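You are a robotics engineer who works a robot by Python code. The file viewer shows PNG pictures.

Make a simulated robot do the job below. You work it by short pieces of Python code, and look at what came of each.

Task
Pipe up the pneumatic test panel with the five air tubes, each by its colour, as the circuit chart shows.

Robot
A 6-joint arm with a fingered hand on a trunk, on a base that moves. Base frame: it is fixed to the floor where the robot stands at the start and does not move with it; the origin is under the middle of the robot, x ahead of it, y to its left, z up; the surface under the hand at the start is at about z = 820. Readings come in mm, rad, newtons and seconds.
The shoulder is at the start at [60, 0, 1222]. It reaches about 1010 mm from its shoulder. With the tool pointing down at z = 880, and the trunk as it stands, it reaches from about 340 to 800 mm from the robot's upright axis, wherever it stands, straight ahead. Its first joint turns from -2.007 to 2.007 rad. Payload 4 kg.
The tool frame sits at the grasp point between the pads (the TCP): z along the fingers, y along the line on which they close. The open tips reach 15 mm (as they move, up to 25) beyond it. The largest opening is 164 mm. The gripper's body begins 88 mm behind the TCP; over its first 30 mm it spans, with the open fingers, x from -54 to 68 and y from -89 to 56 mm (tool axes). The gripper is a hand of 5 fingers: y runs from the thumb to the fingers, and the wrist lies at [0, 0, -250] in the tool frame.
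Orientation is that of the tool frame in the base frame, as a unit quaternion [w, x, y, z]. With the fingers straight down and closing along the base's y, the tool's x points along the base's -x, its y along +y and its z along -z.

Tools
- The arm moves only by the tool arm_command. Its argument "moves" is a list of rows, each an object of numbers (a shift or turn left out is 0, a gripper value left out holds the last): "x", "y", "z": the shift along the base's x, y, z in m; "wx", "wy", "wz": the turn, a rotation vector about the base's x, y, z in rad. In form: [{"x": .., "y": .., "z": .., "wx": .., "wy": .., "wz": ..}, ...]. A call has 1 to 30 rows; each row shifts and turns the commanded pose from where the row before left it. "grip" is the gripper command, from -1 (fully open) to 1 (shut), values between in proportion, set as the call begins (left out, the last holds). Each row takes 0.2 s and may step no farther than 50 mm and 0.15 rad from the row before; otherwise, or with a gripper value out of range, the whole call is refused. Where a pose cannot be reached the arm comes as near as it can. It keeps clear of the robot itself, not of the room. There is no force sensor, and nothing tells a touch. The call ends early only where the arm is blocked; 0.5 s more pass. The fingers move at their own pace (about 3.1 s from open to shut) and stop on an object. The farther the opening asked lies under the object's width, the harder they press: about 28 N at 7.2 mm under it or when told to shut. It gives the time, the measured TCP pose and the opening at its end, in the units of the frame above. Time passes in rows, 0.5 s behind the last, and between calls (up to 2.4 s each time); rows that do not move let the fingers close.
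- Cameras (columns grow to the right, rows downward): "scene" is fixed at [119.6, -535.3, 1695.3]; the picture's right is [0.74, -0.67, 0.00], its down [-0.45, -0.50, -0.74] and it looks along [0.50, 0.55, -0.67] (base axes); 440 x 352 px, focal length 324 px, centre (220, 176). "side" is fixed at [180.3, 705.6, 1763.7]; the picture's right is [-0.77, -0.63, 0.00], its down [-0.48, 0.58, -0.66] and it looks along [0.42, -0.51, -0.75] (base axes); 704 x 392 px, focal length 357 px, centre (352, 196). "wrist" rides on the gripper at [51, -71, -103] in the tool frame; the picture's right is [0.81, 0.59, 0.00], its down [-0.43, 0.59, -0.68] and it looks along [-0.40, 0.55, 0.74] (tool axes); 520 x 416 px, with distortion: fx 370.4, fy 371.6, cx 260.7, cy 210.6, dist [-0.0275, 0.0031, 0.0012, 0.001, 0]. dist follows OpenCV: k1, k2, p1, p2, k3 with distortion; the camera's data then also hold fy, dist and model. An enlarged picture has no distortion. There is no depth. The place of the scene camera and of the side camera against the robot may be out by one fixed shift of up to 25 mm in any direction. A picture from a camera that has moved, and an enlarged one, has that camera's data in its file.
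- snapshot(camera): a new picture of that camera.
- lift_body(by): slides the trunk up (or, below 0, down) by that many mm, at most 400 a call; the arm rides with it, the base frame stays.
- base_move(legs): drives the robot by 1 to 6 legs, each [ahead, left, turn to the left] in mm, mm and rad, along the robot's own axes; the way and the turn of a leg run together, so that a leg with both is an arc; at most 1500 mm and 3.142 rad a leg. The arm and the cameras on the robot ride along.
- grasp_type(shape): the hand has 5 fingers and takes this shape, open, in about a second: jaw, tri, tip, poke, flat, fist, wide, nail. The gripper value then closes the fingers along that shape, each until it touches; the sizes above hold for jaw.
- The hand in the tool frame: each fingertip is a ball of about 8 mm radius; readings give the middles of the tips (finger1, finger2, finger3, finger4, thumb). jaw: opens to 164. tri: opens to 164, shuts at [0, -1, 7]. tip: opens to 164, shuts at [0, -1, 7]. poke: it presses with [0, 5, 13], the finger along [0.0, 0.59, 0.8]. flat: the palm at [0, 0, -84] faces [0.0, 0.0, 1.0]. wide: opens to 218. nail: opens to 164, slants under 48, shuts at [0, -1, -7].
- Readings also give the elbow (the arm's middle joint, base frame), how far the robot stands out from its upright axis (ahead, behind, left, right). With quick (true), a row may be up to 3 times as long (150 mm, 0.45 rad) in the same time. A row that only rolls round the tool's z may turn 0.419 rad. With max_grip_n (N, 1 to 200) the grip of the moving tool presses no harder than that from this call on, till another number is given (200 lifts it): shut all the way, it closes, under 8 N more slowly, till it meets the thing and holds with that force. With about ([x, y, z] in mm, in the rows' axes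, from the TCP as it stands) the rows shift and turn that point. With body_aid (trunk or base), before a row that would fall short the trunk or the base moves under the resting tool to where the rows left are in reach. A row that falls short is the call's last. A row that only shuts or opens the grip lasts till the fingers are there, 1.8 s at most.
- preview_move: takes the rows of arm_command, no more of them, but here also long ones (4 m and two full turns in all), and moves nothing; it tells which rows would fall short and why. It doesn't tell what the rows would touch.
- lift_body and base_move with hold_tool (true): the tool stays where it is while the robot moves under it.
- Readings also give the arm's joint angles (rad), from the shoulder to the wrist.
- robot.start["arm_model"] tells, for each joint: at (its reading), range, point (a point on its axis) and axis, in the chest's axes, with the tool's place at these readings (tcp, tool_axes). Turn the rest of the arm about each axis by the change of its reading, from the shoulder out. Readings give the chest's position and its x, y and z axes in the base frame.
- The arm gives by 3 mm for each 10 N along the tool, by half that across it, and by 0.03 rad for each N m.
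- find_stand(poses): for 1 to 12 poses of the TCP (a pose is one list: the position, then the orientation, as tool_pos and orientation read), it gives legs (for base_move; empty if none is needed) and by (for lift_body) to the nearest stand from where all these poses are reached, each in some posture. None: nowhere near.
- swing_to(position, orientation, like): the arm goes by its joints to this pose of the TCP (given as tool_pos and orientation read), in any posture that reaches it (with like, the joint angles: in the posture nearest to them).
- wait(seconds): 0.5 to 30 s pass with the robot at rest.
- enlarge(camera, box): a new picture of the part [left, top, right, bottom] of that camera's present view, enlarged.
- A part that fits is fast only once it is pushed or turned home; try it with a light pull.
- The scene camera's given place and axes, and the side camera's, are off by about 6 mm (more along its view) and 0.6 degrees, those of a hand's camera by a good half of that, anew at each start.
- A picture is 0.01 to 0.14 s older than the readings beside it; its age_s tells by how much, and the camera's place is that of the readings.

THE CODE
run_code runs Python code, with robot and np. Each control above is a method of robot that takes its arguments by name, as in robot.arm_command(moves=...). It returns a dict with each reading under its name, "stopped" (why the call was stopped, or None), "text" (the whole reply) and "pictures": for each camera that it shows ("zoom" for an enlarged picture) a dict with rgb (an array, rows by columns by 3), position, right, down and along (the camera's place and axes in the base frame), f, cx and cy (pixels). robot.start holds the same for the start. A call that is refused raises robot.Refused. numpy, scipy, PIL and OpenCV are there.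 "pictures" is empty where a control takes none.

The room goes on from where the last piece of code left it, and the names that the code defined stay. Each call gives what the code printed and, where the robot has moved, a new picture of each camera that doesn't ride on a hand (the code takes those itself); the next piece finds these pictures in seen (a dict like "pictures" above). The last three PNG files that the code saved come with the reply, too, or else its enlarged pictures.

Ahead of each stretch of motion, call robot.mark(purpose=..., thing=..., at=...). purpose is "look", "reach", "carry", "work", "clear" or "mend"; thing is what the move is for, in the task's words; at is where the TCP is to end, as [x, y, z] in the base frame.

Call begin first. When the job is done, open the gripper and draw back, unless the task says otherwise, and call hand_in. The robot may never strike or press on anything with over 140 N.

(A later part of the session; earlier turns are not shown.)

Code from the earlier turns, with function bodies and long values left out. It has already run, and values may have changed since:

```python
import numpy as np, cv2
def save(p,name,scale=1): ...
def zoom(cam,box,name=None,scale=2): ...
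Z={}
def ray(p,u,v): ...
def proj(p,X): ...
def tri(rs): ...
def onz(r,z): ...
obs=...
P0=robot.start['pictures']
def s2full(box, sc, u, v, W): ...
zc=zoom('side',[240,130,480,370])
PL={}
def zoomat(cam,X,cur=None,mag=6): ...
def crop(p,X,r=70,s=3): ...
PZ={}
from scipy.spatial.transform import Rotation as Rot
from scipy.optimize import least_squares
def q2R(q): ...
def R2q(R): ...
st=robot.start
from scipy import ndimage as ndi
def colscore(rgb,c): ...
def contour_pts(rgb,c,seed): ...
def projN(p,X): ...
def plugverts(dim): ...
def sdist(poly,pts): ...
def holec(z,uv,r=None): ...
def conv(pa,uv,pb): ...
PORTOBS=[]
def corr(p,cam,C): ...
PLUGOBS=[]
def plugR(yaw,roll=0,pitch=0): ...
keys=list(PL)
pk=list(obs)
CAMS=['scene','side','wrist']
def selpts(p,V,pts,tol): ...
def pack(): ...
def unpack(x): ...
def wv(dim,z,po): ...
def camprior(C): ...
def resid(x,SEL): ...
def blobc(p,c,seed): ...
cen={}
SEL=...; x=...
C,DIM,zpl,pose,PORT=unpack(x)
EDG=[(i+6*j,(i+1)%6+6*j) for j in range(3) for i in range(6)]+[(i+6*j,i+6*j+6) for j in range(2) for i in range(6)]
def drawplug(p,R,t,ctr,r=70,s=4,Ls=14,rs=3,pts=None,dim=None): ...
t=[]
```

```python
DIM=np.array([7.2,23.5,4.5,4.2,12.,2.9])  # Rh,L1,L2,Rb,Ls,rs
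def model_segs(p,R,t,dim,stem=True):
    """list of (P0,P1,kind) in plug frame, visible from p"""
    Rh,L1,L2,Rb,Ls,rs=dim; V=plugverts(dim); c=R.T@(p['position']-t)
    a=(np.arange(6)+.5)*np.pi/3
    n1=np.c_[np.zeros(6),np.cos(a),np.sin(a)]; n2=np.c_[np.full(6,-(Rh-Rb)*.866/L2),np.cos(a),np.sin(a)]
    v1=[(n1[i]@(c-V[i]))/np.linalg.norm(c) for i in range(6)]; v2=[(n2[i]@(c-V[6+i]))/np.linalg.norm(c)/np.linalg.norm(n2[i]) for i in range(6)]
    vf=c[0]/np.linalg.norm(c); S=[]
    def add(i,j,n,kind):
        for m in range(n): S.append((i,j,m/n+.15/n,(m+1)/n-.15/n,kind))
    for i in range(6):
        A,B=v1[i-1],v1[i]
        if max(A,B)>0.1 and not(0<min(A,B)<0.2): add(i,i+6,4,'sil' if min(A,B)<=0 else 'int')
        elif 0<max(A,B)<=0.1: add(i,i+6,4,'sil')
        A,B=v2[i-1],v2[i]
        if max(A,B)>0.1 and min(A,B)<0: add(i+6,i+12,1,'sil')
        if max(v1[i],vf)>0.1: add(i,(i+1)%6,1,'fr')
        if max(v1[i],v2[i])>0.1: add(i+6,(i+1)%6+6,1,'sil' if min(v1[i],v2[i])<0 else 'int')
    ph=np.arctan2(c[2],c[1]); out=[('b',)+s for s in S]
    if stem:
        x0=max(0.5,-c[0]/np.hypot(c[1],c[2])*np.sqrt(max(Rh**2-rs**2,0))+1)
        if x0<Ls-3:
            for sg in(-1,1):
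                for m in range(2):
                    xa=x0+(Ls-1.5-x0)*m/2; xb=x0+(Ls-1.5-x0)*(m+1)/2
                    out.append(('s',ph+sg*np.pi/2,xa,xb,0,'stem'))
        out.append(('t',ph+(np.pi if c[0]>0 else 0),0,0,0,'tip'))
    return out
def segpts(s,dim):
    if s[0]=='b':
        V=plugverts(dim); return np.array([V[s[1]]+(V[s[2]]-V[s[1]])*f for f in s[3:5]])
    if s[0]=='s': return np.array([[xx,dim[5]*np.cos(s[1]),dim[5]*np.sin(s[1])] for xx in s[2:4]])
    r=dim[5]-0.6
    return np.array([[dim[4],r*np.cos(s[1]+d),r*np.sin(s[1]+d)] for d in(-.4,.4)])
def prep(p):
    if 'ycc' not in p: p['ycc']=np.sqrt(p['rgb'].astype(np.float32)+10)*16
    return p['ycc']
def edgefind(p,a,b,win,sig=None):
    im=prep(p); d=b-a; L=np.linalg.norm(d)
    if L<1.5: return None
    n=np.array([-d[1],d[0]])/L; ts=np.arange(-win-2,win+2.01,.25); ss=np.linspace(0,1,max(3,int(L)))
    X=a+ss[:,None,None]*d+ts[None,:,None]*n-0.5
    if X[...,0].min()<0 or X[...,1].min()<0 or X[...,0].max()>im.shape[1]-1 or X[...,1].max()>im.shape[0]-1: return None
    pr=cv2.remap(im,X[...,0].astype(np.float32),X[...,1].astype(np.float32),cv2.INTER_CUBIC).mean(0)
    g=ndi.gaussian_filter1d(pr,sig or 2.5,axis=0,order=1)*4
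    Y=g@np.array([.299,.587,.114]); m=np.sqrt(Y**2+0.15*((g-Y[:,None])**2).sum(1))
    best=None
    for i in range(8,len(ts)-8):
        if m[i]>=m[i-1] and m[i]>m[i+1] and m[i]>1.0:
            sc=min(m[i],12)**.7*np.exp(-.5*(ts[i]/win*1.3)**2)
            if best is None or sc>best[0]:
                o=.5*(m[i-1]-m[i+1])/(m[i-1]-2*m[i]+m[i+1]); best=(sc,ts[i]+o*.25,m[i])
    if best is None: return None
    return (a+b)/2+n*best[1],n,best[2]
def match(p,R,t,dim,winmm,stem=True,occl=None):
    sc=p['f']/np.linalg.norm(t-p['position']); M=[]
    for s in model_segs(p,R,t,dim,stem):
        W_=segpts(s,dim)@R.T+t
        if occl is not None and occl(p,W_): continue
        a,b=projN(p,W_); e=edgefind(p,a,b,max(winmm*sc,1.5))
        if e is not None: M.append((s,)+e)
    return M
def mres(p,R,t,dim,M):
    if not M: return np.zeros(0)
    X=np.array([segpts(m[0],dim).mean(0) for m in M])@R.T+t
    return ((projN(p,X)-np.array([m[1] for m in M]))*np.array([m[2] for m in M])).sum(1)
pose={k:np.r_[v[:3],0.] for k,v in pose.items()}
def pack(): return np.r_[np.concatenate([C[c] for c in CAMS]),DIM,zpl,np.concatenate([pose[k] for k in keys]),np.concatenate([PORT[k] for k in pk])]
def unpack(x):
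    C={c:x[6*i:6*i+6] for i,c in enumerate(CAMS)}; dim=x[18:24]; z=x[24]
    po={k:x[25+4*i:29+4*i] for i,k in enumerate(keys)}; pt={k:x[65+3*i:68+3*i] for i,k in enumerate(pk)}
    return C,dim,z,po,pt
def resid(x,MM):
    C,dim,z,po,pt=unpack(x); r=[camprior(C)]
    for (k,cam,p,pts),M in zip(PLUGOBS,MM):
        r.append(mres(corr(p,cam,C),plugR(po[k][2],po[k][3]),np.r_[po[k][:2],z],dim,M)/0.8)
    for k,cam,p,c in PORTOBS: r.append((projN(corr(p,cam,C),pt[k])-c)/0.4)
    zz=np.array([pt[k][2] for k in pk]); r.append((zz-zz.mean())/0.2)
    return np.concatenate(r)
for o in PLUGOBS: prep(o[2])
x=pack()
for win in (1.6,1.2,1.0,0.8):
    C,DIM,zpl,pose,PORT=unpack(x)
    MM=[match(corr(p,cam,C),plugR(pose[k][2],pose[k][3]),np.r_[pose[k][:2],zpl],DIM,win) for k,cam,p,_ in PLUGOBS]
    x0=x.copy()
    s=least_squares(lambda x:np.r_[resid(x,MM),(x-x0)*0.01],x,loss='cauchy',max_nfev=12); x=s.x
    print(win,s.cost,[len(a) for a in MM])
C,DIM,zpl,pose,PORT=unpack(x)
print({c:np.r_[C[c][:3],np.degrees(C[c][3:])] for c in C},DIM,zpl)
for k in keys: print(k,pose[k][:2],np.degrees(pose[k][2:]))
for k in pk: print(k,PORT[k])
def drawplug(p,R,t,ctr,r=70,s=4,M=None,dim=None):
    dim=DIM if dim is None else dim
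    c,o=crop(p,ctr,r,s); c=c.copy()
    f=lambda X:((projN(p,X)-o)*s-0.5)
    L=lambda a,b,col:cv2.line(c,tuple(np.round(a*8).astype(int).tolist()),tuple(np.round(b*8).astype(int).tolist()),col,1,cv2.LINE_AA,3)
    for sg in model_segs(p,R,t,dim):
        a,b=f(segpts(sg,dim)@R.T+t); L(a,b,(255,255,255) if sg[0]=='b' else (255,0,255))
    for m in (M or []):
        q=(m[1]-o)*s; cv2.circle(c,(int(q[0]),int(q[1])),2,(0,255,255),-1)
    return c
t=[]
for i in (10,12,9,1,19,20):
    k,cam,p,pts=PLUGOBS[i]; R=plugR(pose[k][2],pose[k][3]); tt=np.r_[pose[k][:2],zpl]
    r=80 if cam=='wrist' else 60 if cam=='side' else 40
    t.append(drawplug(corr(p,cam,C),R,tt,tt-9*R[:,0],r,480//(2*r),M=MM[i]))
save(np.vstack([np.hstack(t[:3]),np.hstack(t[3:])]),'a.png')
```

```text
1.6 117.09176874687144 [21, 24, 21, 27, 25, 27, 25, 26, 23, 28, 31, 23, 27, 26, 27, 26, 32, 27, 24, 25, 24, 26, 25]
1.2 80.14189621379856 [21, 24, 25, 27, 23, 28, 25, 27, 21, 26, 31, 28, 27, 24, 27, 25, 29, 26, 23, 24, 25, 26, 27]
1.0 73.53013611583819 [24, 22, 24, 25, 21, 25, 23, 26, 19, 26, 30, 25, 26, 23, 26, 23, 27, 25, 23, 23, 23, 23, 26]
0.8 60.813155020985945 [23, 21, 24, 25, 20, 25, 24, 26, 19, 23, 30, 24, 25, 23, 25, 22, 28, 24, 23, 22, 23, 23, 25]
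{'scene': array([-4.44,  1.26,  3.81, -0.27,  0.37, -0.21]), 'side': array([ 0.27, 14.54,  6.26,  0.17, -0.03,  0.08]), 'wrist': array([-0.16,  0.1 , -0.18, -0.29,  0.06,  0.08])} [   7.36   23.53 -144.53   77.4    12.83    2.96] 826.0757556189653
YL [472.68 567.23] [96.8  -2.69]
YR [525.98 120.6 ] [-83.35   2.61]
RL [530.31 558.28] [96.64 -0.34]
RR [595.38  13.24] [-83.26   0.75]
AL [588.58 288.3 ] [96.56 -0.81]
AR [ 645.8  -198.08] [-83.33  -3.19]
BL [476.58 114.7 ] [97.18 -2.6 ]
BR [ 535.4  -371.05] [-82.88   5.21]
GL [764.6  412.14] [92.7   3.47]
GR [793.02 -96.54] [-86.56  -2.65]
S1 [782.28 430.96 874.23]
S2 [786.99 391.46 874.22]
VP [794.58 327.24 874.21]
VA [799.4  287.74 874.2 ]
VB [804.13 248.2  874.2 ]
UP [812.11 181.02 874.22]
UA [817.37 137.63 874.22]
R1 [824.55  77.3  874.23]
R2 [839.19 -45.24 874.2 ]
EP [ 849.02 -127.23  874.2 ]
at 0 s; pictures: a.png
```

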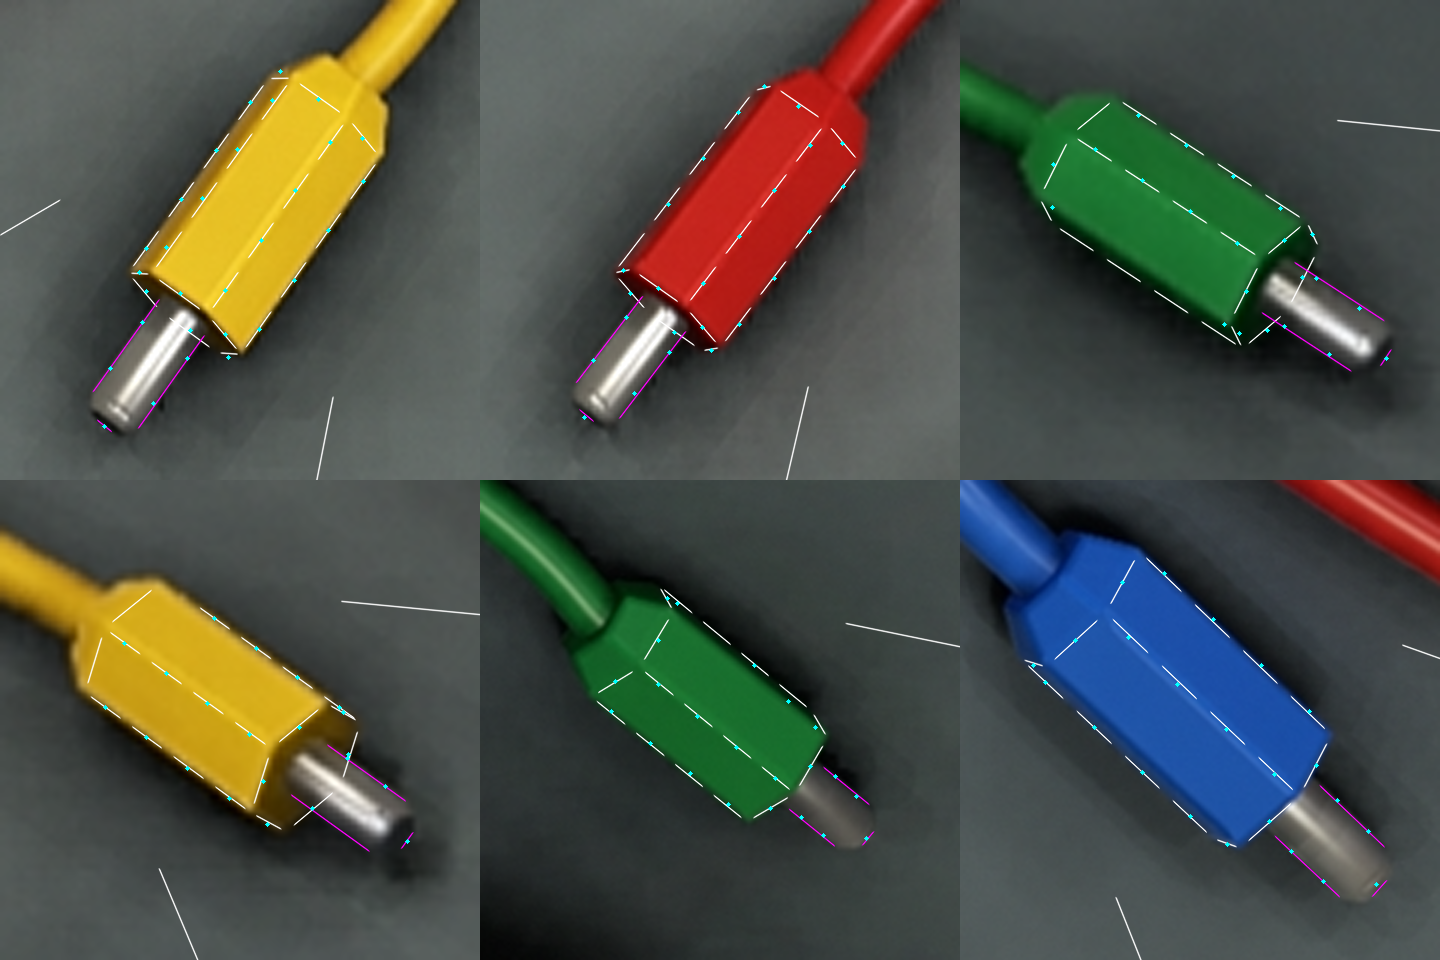

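```python
DIM=np.array([7.4,23.5,4.5,5.0,12.9,3.0])
AM=robot.start['arm_model']; Q0=np.array(AM['at']); LIM=np.array(AM['range'])
AP=np.array(AM['point']); AA=np.array(AM['axis']); JI=[0,1,3,4,5,6]
T0R=np.array(AM['tool_axes']).T; T0p=np.array(AM['tcp'])
CH0=np.array(st['chest position']); CHR=np.array(st['chest axes']).T
def fk(q,lift=0,full=False):
    R=np.eye(3);t=np.zeros(3);pts=[];axs=[]
    for i in JI:
        a=AA[i]/np.linalg.norm(AA[i]); pts.append(R@AP[i]+t); axs.append(R@a)
        Ri=Rot.from_rotvec(a*(q[i]-Q0[i])).as_matrix(); ti=AP[i]-Ri@AP[i]
        t=R@ti+t; R=R@Ri
    o=CH0+[0,0,lift]
    p=CHR@(R@T0p+t)+o; RR=CHR@R@T0R
    if full: return p,RR,np.array(pts)@CHR.T+o,np.array(axs)@CHR.T
    return p,RR
def ik(p,R,q0,lift=0,n=60):
    q=np.array(q0,float)
    for it in range(n):
        pp,RR,pts,axs=fk(q,lift,True)
        e=np.r_[(p-pp)/300,Rot.from_matrix(R@RR.T).as_rotvec()]
        if np.linalg.norm(e)<1e-5: break
        J=np.vstack([np.cross(axs,pp-pts).T/300,axs.T])
        dq=J.T@np.linalg.solve(J@J.T+1e-4*np.eye(6),e); m=np.abs(dq).max()
        q[JI]+=dq*min(1,.4/m)
    return q,np.linalg.norm(e)
YAWP=np.arctan2(PORT['EP'][0]-PORT['S1'][0],PORT['S1'][1]-PORT['EP'][1]); print(np.degrees(YAWP))
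NP_=np.array([np.cos(YAWP),np.sin(YAWP),0]); VP_=np.array([-np.sin(YAWP),np.cos(YAWP),0]); UPV=np.array([0,0,1.])
def hand_in_plug(theta,beta,rp=21.0,zt=7.0):
    """tool rotation in a frame (ahead,left,up) at the pinch point, and the TCP there"""
    z=np.array([np.sin(theta),0,-np.cos(theta)]); pdir=np.array([-np.cos(theta),0,-np.sin(theta)])
    s=np.cross(z,pdir)
    x=np.cos(beta)*pdir-np.sin(beta)*s; y=np.cross(z,x)
    R=np.array([x,y,z]).T
    return R,-(rp*pdir+zt*z)
def toolpose(pinch,yaw,theta,beta,roll=0,pitch=0,rp=21.0):
    Rp=plugR(yaw,roll,pitch); Rh,th=hand_in_plug(theta,beta,rp)
    return np.array(pinch)+Rp@th,Rp@Rh
TH=np.radians(60);BE=np.radians(18)
Rh,th=hand_in_plug(TH,BE); print('f1,f2,cam in plug frame',Rh@[26*.951,-26*.309,7]+th,Rh@[26*.588,26*.809,7]+th,Rh@[51,-71,-103]+th)
def ikbest(p,R,lift,neg=True):
    out=[]
    for j4 in(-1.2,0,1.2):
        for j6 in(-2,0,2):
            q,e=ik(p,R,[-np.arctan2(p[1],p[0]),.6,0,1.7,j4,-.7,j6],lift)
            q[4]=(q[4]+np.pi)%(2*np.pi)-np.pi;q[6]=(q[6]+np.pi)%(2*np.pi)-np.pi
            if e<1e-3 and q[5]<0 and q[3]>0: return q
for lift in(0,120,200):
    print('lift',lift)
    for k in keys:
        a=plugR(pose[k][2])[:,0]; p,R=toolpose(np.r_[pose[k][:2],828.5]-17*a,pose[k][2],TH,BE); print(k,ikbest(p,R,lift))
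    for k in pk:
        p,R=toolpose(PORT[k]-17*NP_,YAWP,TH,BE); print(k,ikbest(p,R,lift))
```

```text
6.818909775701282
f1,f2,cam in plug frame [ -0.02 -15.28  -0.03] [-0.02 15.28 -0.03] [-98.04 -83.28  50.18]
lift 0
YL [-0.66  1.18  0.    1.5  -1.34 -0.87 -1.36]
YR [-0.67  1.19  0.    1.48  2.28 -1.33 -2.3 ]
RL [-0.59  1.25  0.    1.32 -1.49 -0.89 -1.22]
RR [-0.44  1.19  0.    1.47  2.1  -1.25 -2.36]
AL [-0.11  1.18  0.    1.49 -1.83 -1.11 -1.36]
AR [-0.05  1.19  0.    1.48  1.77 -1.08 -2.43]
BL [ 0.25  1.06  0.    1.84 -2.05 -1.15 -1.64]
BR [ 0.31  1.07  0.    1.81  1.29 -0.96 -2.17]
GL None
GR None
S1 [-0.68  1.23  0.    1.2   1.11 -0.54 -2.63]
S2 [-0.63  1.19  0.    1.3   0.96 -0.54 -2.5 ]
VP [-0.53  1.13  0.    1.43  0.73 -0.55 -2.32]
VA [-0.47  1.1   0.    1.5   0.6  -0.56 -2.23]
VB [-0.4   1.08  0.    1.55  0.47 -0.57 -2.15]
UP [-0.29  1.06  0.    1.61  0.27 -0.58 -2.03]
UA [-0.21  1.05  0.    1.63  0.14 -0.58 -1.96]
R1 [-0.09  1.04  0.    1.64 -0.04 -0.58 -1.86]
R2 [ 0.13  1.07  0.    1.57 -0.41 -0.57 -1.66]
EP [ 0.27  1.12  0.    1.46 -0.67 -0.55 -1.49]
lift 120
YL [-0.66  1.5   0.    1.22 -1.31 -0.88 -1.41]
YR [-0.67  1.51  0.    1.2   2.27 -1.31 -2.27]
RL [-0.59  1.58  0.    1.01 -1.48 -0.89 -1.24]
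RR [-0.44  1.51  0.    1.19  2.08 -1.23 -2.33]
AL [-0.11  1.5   0.    1.21 -1.81 -1.1  -1.4 ]
AR [-0.05  1.51  0.    1.2   1.75 -1.07 -2.38]
BL [ 0.25  1.39  0.    1.59 -2.02 -1.11 -1.71]
BR [ 0.31  1.4   0.    1.55  1.25 -0.98 -2.1 ]
GL None
GR None
S1 [-0.68  1.55  0.    0.91  1.08 -0.56 -2.58]
S2 [-0.63  1.5   0.    1.04  0.91 -0.57 -2.43]
VP [-0.53  1.43  0.    1.19  0.67 -0.6  -2.25]
VA [-0.47  1.4   0.    1.26  0.55 -0.61 -2.16]
VB [-0.4   1.38  0.    1.32  0.43 -0.63 -2.09]
UP [-0.29  1.36  0.    1.38  0.24 -0.65 -1.99]
UA [-0.21  1.35  0.    1.4   0.12 -0.66 -1.94]
R1 [-0.09  1.35  0.    1.41 -0.04 -0.66 -1.87]
R2 [ 0.13  1.37  0.    1.34 -0.37 -0.64 -1.71]
EP [ 0.27  1.42  0.    1.22 -0.61 -0.6  -1.56]
lift 200
YL [-0.66  1.76  0.    0.92 -1.34 -0.87 -1.36]
YR [-0.67  1.77  0.    0.89  2.28 -1.34 -2.3 ]
RL [-0.59  1.89  0.    0.61 -1.55 -0.88 -1.12]
RR [-0.44  1.77  0.    0.88  2.1  -1.26 -2.37]
AL [-0.11  1.76  0.    0.91 -1.83 -1.11 -1.35]
AR [-0.05  1.77  0.    0.9   1.78 -1.08 -2.44]
BL [ 0.25  1.62  0.    1.35 -2.03 -1.12 -1.7 ]
BR [ 0.31  1.63  0.    1.31  1.26 -0.97 -2.11]
GL None
GR None
S1 [-0.68  1.88  0.    0.47  1.24 -0.51 -2.77]
S2 [-0.63  1.77  0.    0.71  0.98 -0.54 -2.52]
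VP [-0.53  1.67  0.    0.92  0.7  -0.58 -2.28]
VA [-0.47  1.64  0.    1.01  0.56 -0.6  -2.18]
VB [-0.4   1.61  0.    1.08  0.43 -0.62 -2.1 ]
UP [-0.29  1.59  0.    1.15  0.24 -0.65 -1.99]
UA [-0.21  1.58  0.    1.18  0.12 -0.66 -1.94]
R1 [-0.09  1.57  0.    1.18 -0.04 -0.66 -1.87]
R2 [ 0.13  1.6   0.    1.1  -0.37 -0.63 -1.71]
EP [ 0.27  1.66  0.    0.96 -0.63 -0.59 -1.54]
at 0 s; pictures: none, as the robot has not moved
```

```python
cs=corr(zc,'side',C)
for uv in((1375,82),(840,975),(90,650)): print('table',onz(ray(cs,uv[0]/2.5,uv[1]/2.5),819.7))
print('leg foot',onz(ray(cs,1158/2.5,532/2.5),0))
T={}
for k in keys:
    if k=='GL': continue
    a=plugR(pose[k][2])[:,0]; T[k]=toolpose(np.r_[pose[k][:2],828.5]-17*a,pose[k][2],TH,BE)
for k in('S1','VP','UA','EP'):
    T[k]=toolpose(PORT[k]-17*NP_,YAWP,TH,BE); T[k+'r']=toolpose(PORT[k]-17*NP_,YAWP,TH,BE,roll=.5)
for d in([90,0,0],[120,0,0],[120,80,0],[120,80,60],[150,80,60],[100,120,0]):
    Q={k:ikbest(p-[d[0],d[1],0],R,d[2]) for k,(p,R) in T.items()}
    print(d,{k:(None if q is None else np.round(q[3:],2).tolist()) for k,q in Q.items()})
```

```text
table [ 455.39 -426.15  819.7 ]
table [343.77 514.34 819.7 ]
table [878.59 680.7  819.7 ]
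leg foot [ 515.54 -377.05    0.  ]
[90, 0, 0] {'YL': [1.75, -1.1, -0.89, -1.58], 'YR': [1.73, 2.34, -1.26, -2.14], 'RL': [1.62, -1.25, -0.88, -1.46], 'RR': [1.77, 2.1, -1.18, -2.17], 'AL': [1.81, -1.7, -1.06, -1.59], 'AR': [1.81, 1.67, -1.05, -2.19], 'BL': [2.1, -2.02, -1.06, -1.85], 'BR': [2.06, 1.1, -1.02, -1.95], 'GR': [1.09, 2.03, -1.27, -2.62], 'S1': [1.51, 1.02, -0.68, -2.41], 'S1r': [1.64, 0.4, -0.71, -1.5], 'VP': [1.73, 0.7, -0.71, -2.18], 'VPr': [1.81, 0.13, -0.8, -1.37], 'UA': [1.93, 0.16, -0.78, -1.93], 'UAr': [1.92, -0.35, -0.88, -1.23], 'EP': [1.79, -0.58, -0.73, -1.66], 'EPr': [1.65, -1.05, -0.86, -0.91]}
[120, 0, 0] {'YL': [1.82, -1.01, -0.9, -1.64], 'YR': [1.8, 2.37, -1.23, -2.1], 'RL': [1.7, -1.17, -0.89, -1.53], 'RR': [1.85, 2.11, -1.16, -2.11], 'AL': [1.91, -1.66, -1.05, -1.67], 'AR': [1.9, 1.63, -1.05, -2.11], 'BL': [2.17, -2.01, -1.03, -1.92], 'BR': [2.14, 1.03, -1.05, -1.89], 'GR': [1.24, 2.01, -1.23, -2.53], 'S1': [1.59, 1.01, -0.72, -2.36], 'S1r': [1.72, 0.43, -0.77, -1.49], 'VP': [1.81, 0.7, -0.76, -2.15], 'VPr': [1.89, 0.16, -0.86, -1.37], 'UA': [2.02, 0.17, -0.84, -1.93], 'UAr': [2.01, -0.32, -0.95, -1.26], 'EP': [1.89, -0.57, -0.78, -1.7], 'EPr': [1.74, -1.04, -0.9, -0.98]}
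[120, 80, 0] {'YL': [1.99, -1.08, -0.98, -1.75], 'YR': [1.97, 2.21, -1.13, -2.01], 'RL': [1.86, -1.23, -0.96, -1.64], 'RR': [1.96, 1.92, -1.09, -2.05], 'AL': [1.92, -1.83, -1.08, -1.68], 'AR': [1.9, 1.46, -1.01, -2.11], 'BL': [2.08, -2.25, -1.08, -1.84], 'BR': [2.03, 0.89, -0.99, -1.97], 'GR': [1.3, 1.9, -1.15, -2.53], 'S1': [1.79, 0.78, -0.76, -2.18], 'S1r': [1.89, 0.23, -0.86, -1.39], 'VP': [1.96, 0.48, -0.81, -2.02], 'VPr': [2.0, -0.03, -0.93, -1.32], 'UA': [2.06, -0.05, -0.87, -1.87], 'UAr': [2.01, -0.53, -0.96, -1.22], 'EP': [1.78, -0.8, -0.76, -1.58], 'EPr': [1.6, -1.24, -0.91, -0.84]}
[120, 80, 60] {'YL': [1.87, -1.05, -1.01, -1.81], 'YR': [1.86, 2.19, -1.1, -1.97], 'RL': [1.75, -1.2, -0.98, -1.7], 'RR': [1.85, 1.9, -1.08, -1.99], 'AL': [1.8, -1.8, -1.07, -1.74], 'AR': [1.78, 1.43, -1.02, -2.06], 'BL': [1.97, -2.23, -1.04, -1.89], 'BR': [1.92, 0.86, -1.02, -1.92], 'GR': [1.17, 1.89, -1.15, -2.51], 'S1': [1.7, 0.74, -0.8, -2.12], 'S1r': [1.78, 0.22, -0.91, -1.37], 'VP': [1.86, 0.45, -0.87, -1.98], 'VPr': [1.89, -0.03, -0.99, -1.32], 'UA': [1.96, -0.05, -0.94, -1.88], 'UAr': [1.9, -0.51, -1.01, -1.26], 'EP': [1.68, -0.76, -0.8, -1.63], 'EPr': [1.49, -1.21, -0.93, -0.89]}
[150, 80, 60] {'YL': [1.93, -0.97, -1.03, -1.86], 'YR': [1.92, 2.22, -1.07, -1.92], 'RL': [1.82, -1.12, -0.99, -1.77], 'RR': [1.92, 1.89, -1.06, -1.92], 'AL': [1.89, -1.77, -1.06, -1.82], 'AR': [1.87, 1.38, -1.03, -1.97], 'BL': [2.03, -2.24, -1.0, -1.95], 'BR': [1.98, 0.79, -1.06, -1.87], 'GR': [1.31, 1.85, -1.12, -2.41], 'S1': [1.77, 0.75, -0.85, -2.09], 'S1r': [1.86, 0.26, -0.97, -1.36], 'VP': [1.94, 0.47, -0.93, -1.95], 'VPr': [1.98, 0.0, -1.06, -1.32], 'UA': [2.05, -0.04, -1.01, -1.88], 'UAr': [1.99, -0.5, -1.08, -1.3], 'EP': [1.77, -0.75, -0.85, -1.68], 'EPr': [1.58, -1.2, -0.96, -0.96]}
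[100, 120, 0] {'YL': [2.01, -1.18, -1.0, -1.77], 'YR': [2.0, 2.1, -1.11, -2.01], 'RL': [1.87, -1.33, -0.98, -1.65], 'RR': [1.95, 1.83, -1.08, -2.06], 'AL': [1.85, -1.93, -1.12, -1.63], 'AR': [1.81, 1.41, -0.99, -2.18], 'BL': [1.98, -2.34, -1.14, -1.77], 'BR': [1.92, 0.89, -0.93, -2.05], 'GR': [1.21, 1.87, -1.13, -2.59], 'S1': [1.82, 0.65, -0.76, -2.12], 'S1r': [1.9, 0.12, -0.86, -1.36], 'VP': [1.96, 0.36, -0.8, -1.99], 'VPr': [1.98, -0.15, -0.92, -1.29], 'UA': [2.01, -0.17, -0.83, -1.84], 'UAr': [1.93, -0.65, -0.92, -1.17], 'EP': [1.65, -0.93, -0.72, -1.47], 'EPr': [1.44, -1.35, -0.9, -0.72]}
at 0 s; pictures: none, as the robot has not moved
```

```python
LOG=[]
def show(r):
    print('t',r['t'],'pos',r['tool_pos'],'q',r['orientation'],'w',r['grip_width'],'stopped',r['stopped'])
    print(' joints',r['joint angles'],'base',r['robot x, y, heading'],'trunk',r['trunk travel left (down, up)'])
    print(' tips',r['fingertips'])
def note_r(r):
    global LAST
    LAST=r; LOG.append({k:v for k,v in r.items() if k!='pictures'}); show(r); return r
robot.mark(purpose='reach',thing='green tube',at=[555,207,1253])
r=note_r(robot.base_move(legs=[[110,60,0]]))
print(r['text'])
w=robot.snapshot(camera='wrist')['pictures']['wrist']; save(w,'a.png',2)
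R=q2R(r['orientation']); print(w['position'],R.T@(w['position']-r['tool_pos']))
```

```text
t 1.7 pos [557.8, 209.7, 1252.7] q [-0.001, 0.0, 1.0, -0.002] w 164.0 stopped None
 joints [-0.365, -0.077, 0.0, 1.927, -0.002, 1.293, -1.206] base [114.1, 58.9, -0.001] trunk [-750.0, 240.0]
 tips [[84.6, -28.2, 6.6], [53.1, 73.2, 6.8], [-53.3, 72.8, 7.8], [-85.6, -28.3, 6.4], [0.1, -90.0, 7.0]]
t: 1.7
tool_pos: [557.8, 209.7, 1252.7]
orientation: [-0.001, 0.0, 1.0, -0.002]
grip_width: 164.0
shape: jaw
fingertips: [[84.6, -28.2, 6.6], [53.1, 73.2, 6.8], [-53.3, 72.8, 7.8], [-85.6, -28.3, 6.4], [0.1, -90.0, 7.0]]
joint angles: [-0.365, -0.077, 0.0, 1.927, -0.002, 1.293, -1.206]
elbow: [183.3, 64.3, 1578.0]
trunk travel left (down, up): [-750.0, 240.0]
robot x, y, heading: [114.1, 58.9, -0.001]
stands out: [542.0, 332.0, 320.0, 319.0]
chest position: [112.6, 62.8, 1222.5]
chest axes: [[1.0, 0.0014, -0.001], [-0.0014, 1.0, -0.0015], [0.001, 0.0015, 1.0]]
[ 504.6  138.2 1355.5] [  53.41  -71.91 -102.41]
at 2 s; pictures: scene, side, a.png
```

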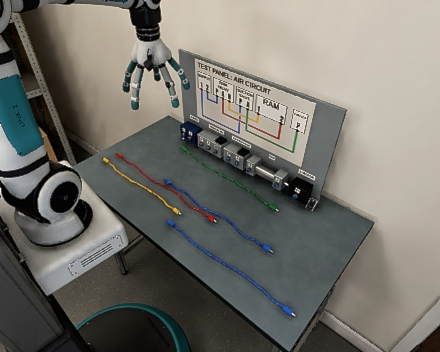

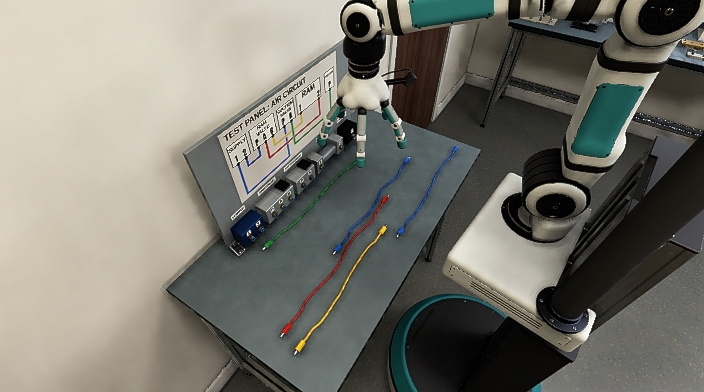

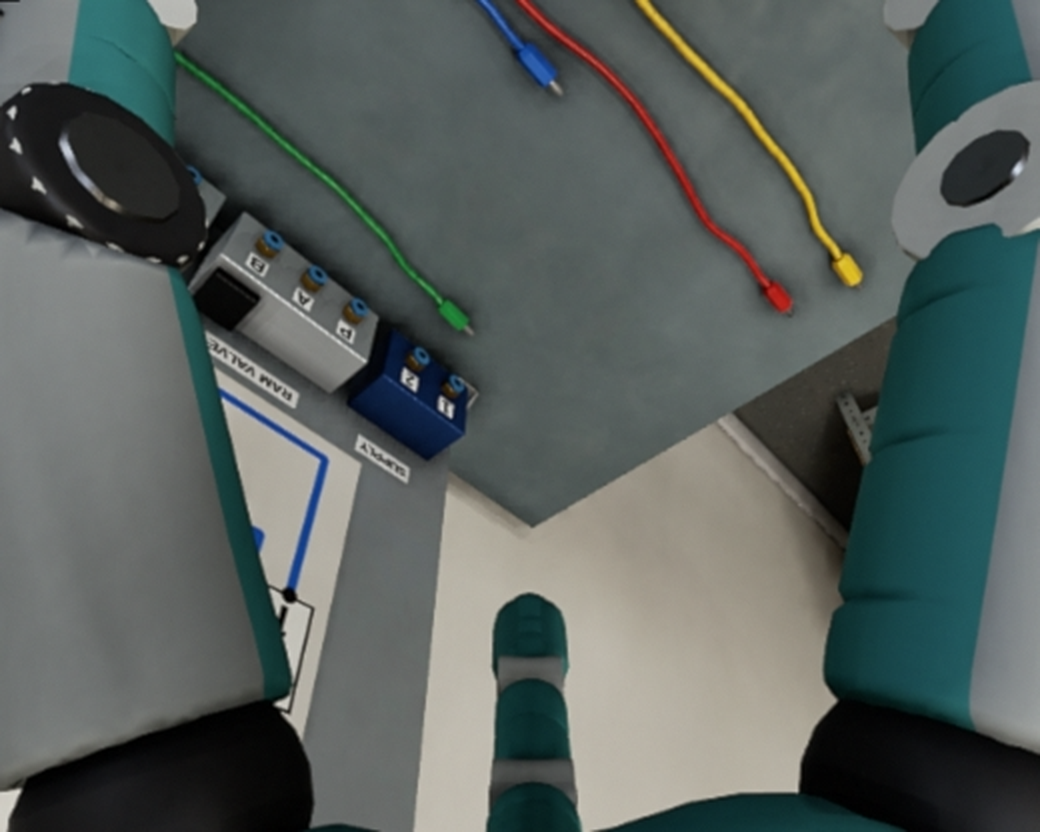

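```python
def snap(cam='wrist'): return robot.snapshot(camera=cam)['pictures'][cam]
def zoomX(cam,X,cur=None,mag=6):
    p=cur if cur is not None else P0[cam]
    u,v=proj(corr(p,cam,C),X); H,W=p['rgb'].shape[:2]
    w=int(np.ceil(W/mag));h=int(round(w*H/W))
    l=int(round(min(max(u-w/2,0),W-w)));t=int(round(min(max(v-h/2,0),H-h)))
    z=zoom(cam,[l,t,l+w,t+h]); prep(z); return z
def obs_port(k,cam,cur=None,z=None,mag=6):
    z=z or zoomX(cam,PORT[k],cur,mag); pc=corr(z,cam,C); uv=projN(pc,PORT[k])
    sc=z['f']/np.linalg.norm(PORT[k]-pc['position'])
    g=cv2.GaussianBlur(z['rgb'][...,2].astype(np.float32),(0,0),max(1,sc*.8))
    ring=z['rgb'][...,2].astype(np.float32)-z['rgb'][...,0]
    ring=cv2.GaussianBlur(np.clip(ring,0,80),(0,0),sc*3)
    s=ring*2-g; yy,xx=np.mgrid[:s.shape[0],:s.shape[1]]; s[np.hypot(xx-uv[0],yy-uv[1])>4.5*sc]=-1e9
    v,u=np.unravel_index(s.argmax(),s.shape)
    c,ar=holec(z,(u+.5,v+.5),int(5*sc)+3)
    return z,c,uv,ar/sc**2
W1=w
for k in pk[:5]:
    z,c,uv,ar=obs_port(k,'wrist',W1); print(k,c,uv,round(ar,1)); PORTOBS.append((k,'wrist',z,c))
for k in('GL','AL','RL','YL'):
    z=zoomX('wrist',np.r_[pose[k][:2],zpl]-10*plugR(pose[k][2])[:,0],W1); PLUGOBS.append([k,'wrist',z,None])
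z=zoomX('side',np.r_[pose['BR'][:2],zpl]); PLUGOBS.append(['BR','side',z,None])
def runBA(wins=(1.6,1.0,0.8)):
    global C,DIM,zpl,pose,PORT,MM
    x=pack(); D0=DIM.copy()
    for win in wins:
        C,DIM,zpl,pose,PORT=unpack(x)
        MM=[match(corr(p,cam,C),plugR(pose[k][2],pose[k][3]),np.r_[pose[k][:2],zpl],DIM,win) for k,cam,p,_ in PLUGOBS]
        x0=x.copy()
        s=least_squares(lambda x:np.r_[resid(x,MM),(x-x0)*0.01,(x[18:24]-D0)*[5,5,50,50,5,5]],x,loss='cauchy',max_nfev=12); x=s.x
        print(win,round(s.cost,1))
    C,DIM,zpl,pose,PORT=unpack(x)
    print({c:np.r_[C[c][:3],np.degrees(C[c][3:])] for c in C},DIM,zpl)
    print('port residuals',[(k,cam,np.round(projN(corr(p,cam,C),PORT[k])-c,1).tolist()) for k,cam,p,c in PORTOBS if cam=='wrist'])
```

```text
S1 [255.8  210.33] [258.91 207.54] 16.5
S2 [258.71 211.58] [262.04 208.96] 17.6
VP [259.37 210.09] [262.84 207.09] 20.0
VA [260.69 214.6 ] [264.15 211.66] 21.6
VB [259.38 212.41] [263.   209.41] 23.6
at 2 s; pictures: 059_zoom.png, 060_zoom.png, 061_zoom.png
```

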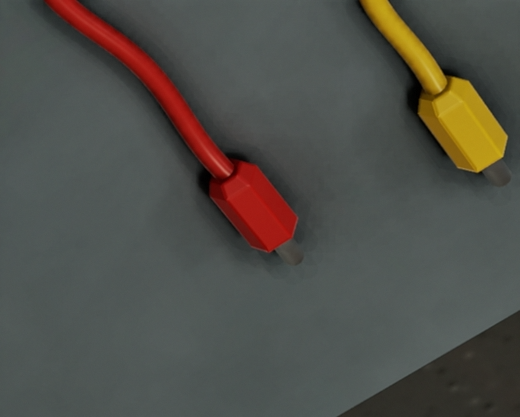

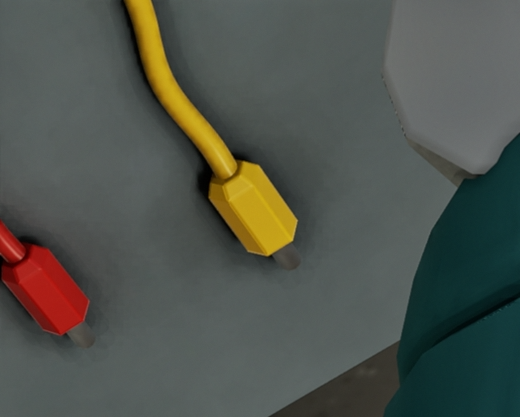

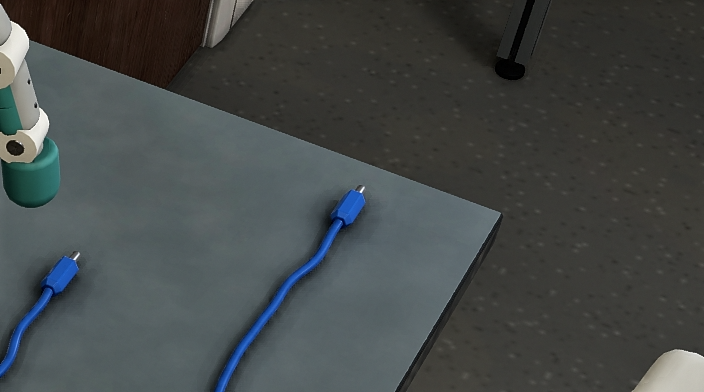

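```python
runBA()
print({k:np.r_[pose[k][:2],np.degrees(pose[k][2])] for k in('GR','GL')},PORT['EP'],PORT['S1'])
CH0=np.array(LAST['chest position']); CHR=np.array(LAST['chest axes']).T
print(fk(np.array(LAST['joint angles']))[0],LAST['tool_pos'])
def uvz(X): d=np.asarray(X)-PORT['EP']; return np.stack([d@NP_,d@VP_,np.asarray(X)[...,2]-819.7],-1)
def xyz(u,v,h): X=PORT['EP']+u*NP_+v*VP_; X[2]=819.7+h; return X
a=plugR(pose['GR'][2])[:,0]; PIN=np.r_[pose['GR'][:2],828]-17*a
p1,R1=toolpose(PIN+[-70,0,90],pose['GR'][2],TH,BE)
q1=ikbest(p1,R1,0); print(p1,q1)
qa=np.array(LAST['joint angles'])
tips=np.array(LAST['fingertips'])
for s in np.linspace(0,1,11):
    p,R=fk(qa+(q1-qa)*s); X=uvz(np.vstack([tips,[[53,-71,-103]]])@R.T+p)
    print(round(s,1),p,'max u',X[:,0].max().round(),'min h',X[:,2].min().round())
```

```text
1.6 142.2
1.0 117.4
0.8 99.2
{'scene': array([-5.84,  3.54, -3.36, -0.23,  0.56, -0.03]), 'side': array([-6.33, 15.2 , -1.12,  0.14,  0.18,  0.27]), 'wrist': array([-0.19,  0.12,  0.02, -0.37, -0.09,  0.27])} [ 7.46 23.75  4.5   5.   12.89  2.99] 821.6107613928042
port residuals [('S1', 'wrist', [0.2, 0.0]), ('S2', 'wrist', [0.0, -0.1]), ('VP', 'wrist', [-0.1, 0.0]), ('VA', 'wrist', [-0.1, -0.1]), ('VB', 'wrist', [-0.1, -0.1]), ('S1', 'wrist', [-0.1, -0.1]), ('S2', 'wrist', [-0.0, 0.1]), ('VP', 'wrist', [0.0, 0.0]), ('VA', 'wrist', [0.0, 0.1]), ('VB', 'wrist', [0.1, 0.2])]
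{'GR': array([796.05, -99.32, -86.91]), 'GL': array([769.92, 414.55,  92.39])} [ 852.47 -130.56  870.17] [787.85 433.49 870.23]
[ 555.4   208.08 1253.47] [557.8, 209.7, 1252.7]
[725.38 -86.77 939.69] [-0.12  0.95  0.    1.66  1.91 -1.16 -2.46]
0.0 [ 555.4   208.08 1253.47] max u -173.0 min h 426.0
0.1 [ 613.55  261.99 1227.01] max u -108.0 min h 382.0
0.2 [ 678.01  298.35 1208.84] max u -41.0 min h 350.0
0.3 [ 746.14  310.06 1193.12] max u 22.0 min h 324.0
0.4 [ 811.48  293.49 1173.74] max u 74.0 min h 294.0
0.5 [ 864.88  249.5  1146.12] max u 116.0 min h 260.0
0.6 [ 896.65  183.61 1108.7 ] max u 142.0 min h 218.0
0.7 [ 899.08  105.33 1063.51] max u 141.0 min h 169.0
0.8 [ 868.79   26.53 1015.68] max u 109.0 min h 121.0
0.9 [808.14 -40.78 972.13] max u 48.0 min h 80.0
1.0 [725.38 -86.77 939.69] max u -37.0 min h 53.0
at 2 s; pictures: none, as the robot has not moved
```

```python
p1,R1=toolpose(PIN+[-80,10,85],pose['GR'][2],TH,BE); q1=ikbest(p1,R1,0)
tipsn=np.array([[32*np.cos(a),32*np.sin(a),15] for a in np.radians([-18,54,126,198,270])])
def chk(qa,qb,pr=False):
    mu=-1e9;mh=1e9;P=[]
    for s in np.linspace(0,1,21):
        p,R=fk(qa+(qb-qa)*s); X=uvz(np.vstack([tipsn,[[60,-80,-103]]])@R.T+p); mu=max(mu,X[:,0].max()); mh=min(mh,X[:,2].min()); P.append(p)
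    P=np.array(P); d=P[-1]-P[0]; dev=np.linalg.norm(np.cross(P-P[0],d/np.linalg.norm(d)),axis=1).max()
    if pr: print(P[::2])
    return round(mu),round(mh),round(dev),round(P[:,2].min()-min(P[0,2],P[-1,2]))
for j0 in(-.1,0.1):
  for j1,j3 in((.5,2.2),(.6,2.25),(.7,2.15),(.55,2.35)):
    for j4,j5 in((0.8,0.3),(1.4,.25)):
        qm=np.array([j0,j1,0,j3,j4,j5,-1.9]); print(qm,fk(qm)[0],chk(qm,q1))
print(p1,q1)
```

```text
[-0.1  0.5  0.   2.2  0.8  0.3 -1.9] [630.82 161.37 926.8 ] (-13, 73, 102, -4)
[-0.1   0.5   0.    2.2   1.4   0.25 -1.9 ] [668.32 173.24 941.24] (-44, 63, 63, -21)
[-0.1   0.6   0.    2.25  0.8   0.3  -1.9 ] [568.51 155.02 872.28] (-38, 25, 97, -4)
[-0.1   0.6   0.    2.25  1.4   0.25 -1.9 ] [607.73 167.06 880.8 ] (-71, 24, 62, -12)
[-0.1   0.7   0.    2.15  0.8   0.3  -1.9 ] [594.07 157.61 847.83] (-29, 4, 101, -2)
[-0.1   0.7   0.    2.15  1.4   0.25 -1.9 ] [633.3  169.65 856.35] (-62, 6, 66, -7)
[-0.1   0.55  0.    2.35  0.8   0.3  -1.9 ] [523.82 150.47 875.65] (-52, 26, 91, -7)
[-0.1   0.55  0.    2.35  1.4   0.25 -1.9 ] [563.42 162.55 882.15] (-83, 25, 59, -13)
[ 0.1  0.5  0.   2.2  0.8  0.3 -1.9] [641.55  68.16 926.83] (-26, 74, 80, -4)
[ 0.1   0.5   0.    2.2   1.4   0.25 -1.9 ] [680.67  72.35 941.27] (-59, 63, 48, -21)
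[ 0.1   0.6   0.    2.25  0.8   0.3  -1.9 ] [579.22  74.31 872.3 ] (-50, 25, 72, -4)
[ 0.1   0.6   0.    2.25  1.4   0.25 -1.9 ] [620.05  78.32 880.82] (-84, 24, 51, -12)
[ 0.1   0.7   0.    2.15  0.8   0.3  -1.9 ] [604.8   71.77 847.85] (-42, 4, 83, -2)
[ 0.1   0.7   0.    2.15  1.4   0.25 -1.9 ] [645.63  75.78 856.37] (-76, 6, 59, -7)
[ 0.1   0.55  0.    2.35  0.8   0.3  -1.9 ] [534.53  78.74 875.67] (-64, 26, 64, -7)
[ 0.1   0.55  0.    2.35  1.4   0.25 -1.9 ] [575.73  82.71 882.17] (-93, 25, 47, -13)
[715.38 -76.77 934.69] [-0.14  0.95  0.    1.69  1.91 -1.16 -2.43]
at 2 s; pictures: none, as the robot has not moved
```

```python
from scipy.interpolate import PchipInterpolator
from scipy.spatial.transform import RotationSpline, Slerp
def g_of_r(r): return float(np.clip(1-2*(2*(r-8))/164,-1,1))
CMD=[np.array(LAST['tool_pos'],float),q2R(LAST['orientation'])]
def mkrows(way,step=42,rstep=0.13,ease=True,start=None,nmin=1):
    """smooth path through way [(p,R)...] from the commanded pose"""
    st_=start or CMD
    P=np.array([st_[0]]+[w[0] for w in way],float); Rs=Rot.from_matrix([st_[1]]+[w[1] for w in way])
    d=np.maximum(np.maximum(np.linalg.norm(np.diff(P,axis=0),axis=1)/step,(Rs[1:]*Rs[:-1].inv()).magnitude()/rstep),1e-3)
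    s=np.r_[0,np.cumsum(d)]; fp=PchipInterpolator(s,P); fr=Slerp(s,Rs)
    ss=np.linspace(0,s[-1],400); pp=fp(ss); rr=fr(ss)
    dd=np.maximum(np.linalg.norm(np.diff(pp,axis=0),axis=1)/step,(rr[1:]*rr[:-1].inv()).magnitude()/rstep); L=np.r_[0,np.cumsum(dd+1e-9)]
    n=max(int(np.ceil(L[-1]+(1.0 if ease and L[-1]>2 else 0))),nmin)
    wts=np.ones(n)
    if ease and n>3: wts[0]=wts[-1]=.5
    tt=np.interp(np.cumsum(wts)/wts.sum()*L[-1],L,ss); tt[-1]=s[-1]
    rows=[];p0=P[0];r0=Rs[0];poses=[]
    for t in tt:
        p=fp(t);r=fr(min(t,s[-1])); dp=(p-p0)/1000; w=(r*r0.inv()).as_rotvec()
        rows.append(dict(zip(('x','y','z','wx','wy','wz'),map(float,np.r_[dp,w])))); p0=p;r0=r; poses.append((p,r.as_matrix()))
    return rows,poses
def simjoints(poses,q0=None):
    q=np.array(LAST['joint angles'] if q0 is None else q0,float); Q=[]
    for p,R in poses:
        q,e=ik(p,R,q); Q.append(np.r_[q,e])
    Q=np.array(Q); return Q,np.min(np.minimum(Q[:,JI]-LIM[JI,0],LIM[JI,1]-Q[:,JI]),axis=0)
def sendrows(rows,poses,grip=None,**kw):
    global CMD
    for i in range(0,len(rows),30):
        a=dict(moves=rows[i:i+30],**kw)
        if grip is not None: a['grip']=grip
        r=robot.arm_command(**a)
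        if r['stopped']: note_r(r); print(r['text']); return r
    CMD=[poses[-1][0].copy(),poses[-1][1].copy()]
    note_r(r); print(' err',np.array(r['tool_pos'])-CMD[0],np.degrees(Rot.from_matrix(q2R(r['orientation'])@CMD[1].T).as_rotvec()))
    return r
def go(way,grip=None,step=42,rstep=0.13,nmin=1,pad=0,**kw):
    rows,poses=mkrows(way,step,rstep,nmin=nmin)
    return sendrows(rows+[{'x':0.0}]*pad,poses,grip,**kw)
qm=np.array([0.0,0.36,0,2.22,1.0,0.45,-1.9]); print(fk(qm)[0],chk(qa,qm),chk(qm,q1))
off=CMD[0]-fk(qa)[0]
way=[(lambda f:(f[0]+off,f[1]))(fk(qa+(qm-qa)*s)) for s in np.linspace(0,1,6)[1:]]
rows,poses=mkrows(way,step=32,rstep=.1); print(len(rows),simjoints(poses)[0][-1]); print(robot.preview_move(moves=rows)['text'])
```

```text
[650.78 153.59 995.84] (-132, 148, 55, 0) (-12, 84, 96, 0)
11 [-0.    0.37  0.    2.21  1.    0.45 -1.9   0.  ]
every row is in reach
fingertips at the last pose, as now bent (base frame): [[569.0, 180.0, 972.0], [642.0, 239.0, 1020.0], [731.0, 182.0, 1025.0], [712.0, 88.0, 980.0], [611.0, 87.0, 947.0]]
at 2 s; pictures: scene, side
```

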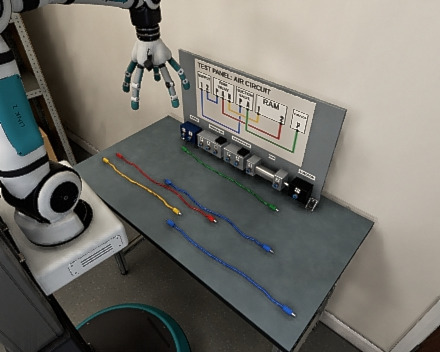

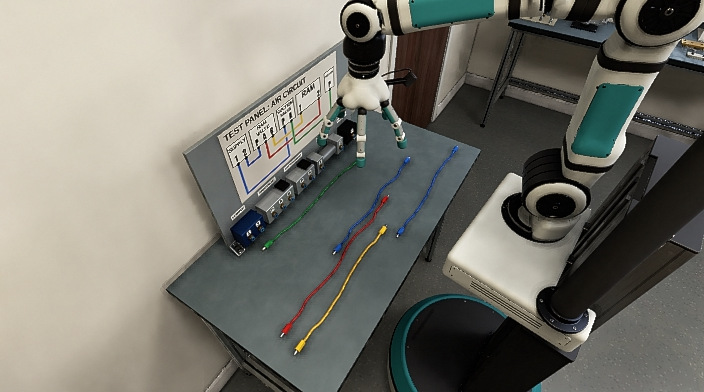

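```python
qm=np.array([0.06,0.38,0,2.24,1.15,0.42,-1.9]); print(fk(qm)[0],chk(qa,qm),chk(qm,q1))
way=[(lambda f:(f[0]+off,f[1]))(fk(qa+(qm-qa)*s)) for s in np.linspace(0,1,6)[1:]]
robot.mark(purpose='reach',thing='green tube, right plug',at=[float(v) for v in p1])
r=go(way,grip=g_of_r(30),step=30,rstep=.1)
W2=snap(); save(W2,'a.png',2)
print(chk(np.array(r['joint angles']),q1))
R=q2R(r['orientation']); print(R.T@(W2['position']-r['tool_pos']))
```

```text
[656.28 126.21 986.06] (-125, 138, 66, 0) (-30, 80, 76, -3)
t 5.3 pos [657.8, 125.3, 983.9] q [0.091, 0.366, 0.896, 0.234] w 43.5 stopped None
 joints [0.063, 0.382, 0.0, 2.241, 1.155, 0.421, -1.913] base [114.1, 58.9, -0.001] trunk [-750.0, 240.0]
 tips [[28.1, -8.1, 6.9], [18.1, 24.1, 6.9], [-18.9, 23.9, 6.6], [-28.2, -8.9, 6.6], [0.3, -30.0, 6.4]]
 err [-0.88 -2.53 -1.4 ] [-0.06 -0.22  0.09]
(-31, 80, 75, -3)
[  51.51  -70.93 -103.27]
at 5 s; pictures: scene, side, a.png
```

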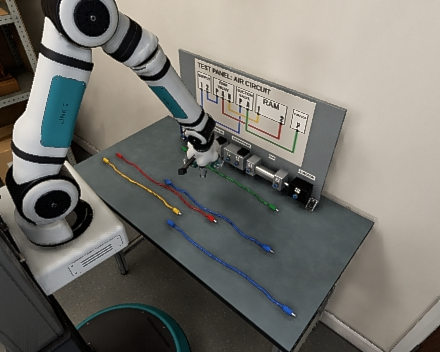

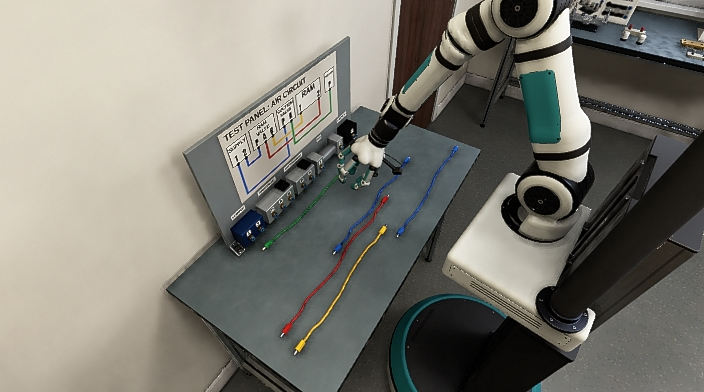

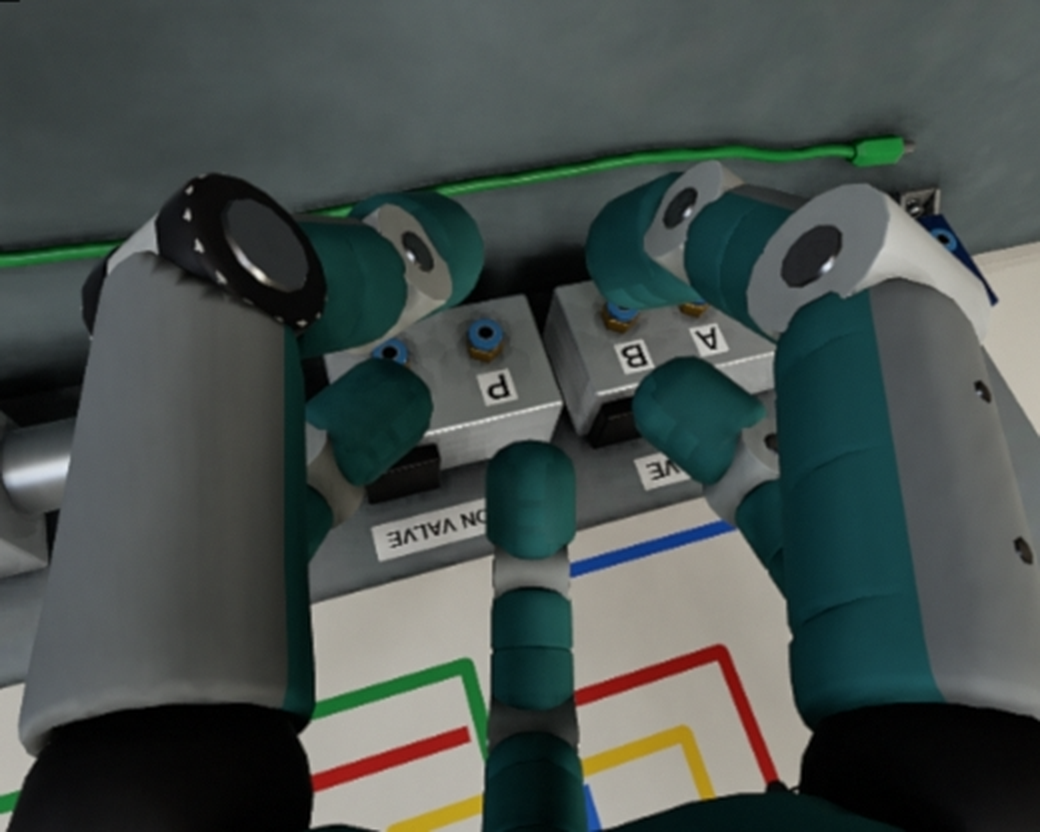

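```python
for k in('UP',):
    z,c,uv,ar=obs_port(k,'wrist',W2); print(k,c,uv,round(ar,1)); PORTOBS.append((k,'wrist',z,c)); save(z,'c.png',2)
z=zoomX('wrist',np.r_[pose['GL'][:2],zpl]-10*plugR(pose['GL'][2])[:,0],W2); PLUGOBS.append(['GL','wrist',z,None])
HP=np.array(LAST['tool_pos']); HR=q2R(LAST['orientation'])
Z['hs']=zoomX('scene',HP-45*HR[:,2]); Z['hd']=zoomX('side',HP-45*HR[:,2])
save(Z['hs'],'a.png',3); save(Z['hd']['rgb'][:,130:570],'b.png',3)
```

```text
UP [255.89 240.37] [260.22 209.1 ] 33.7
at 5 s; pictures: c.png, a.png, b.png
```

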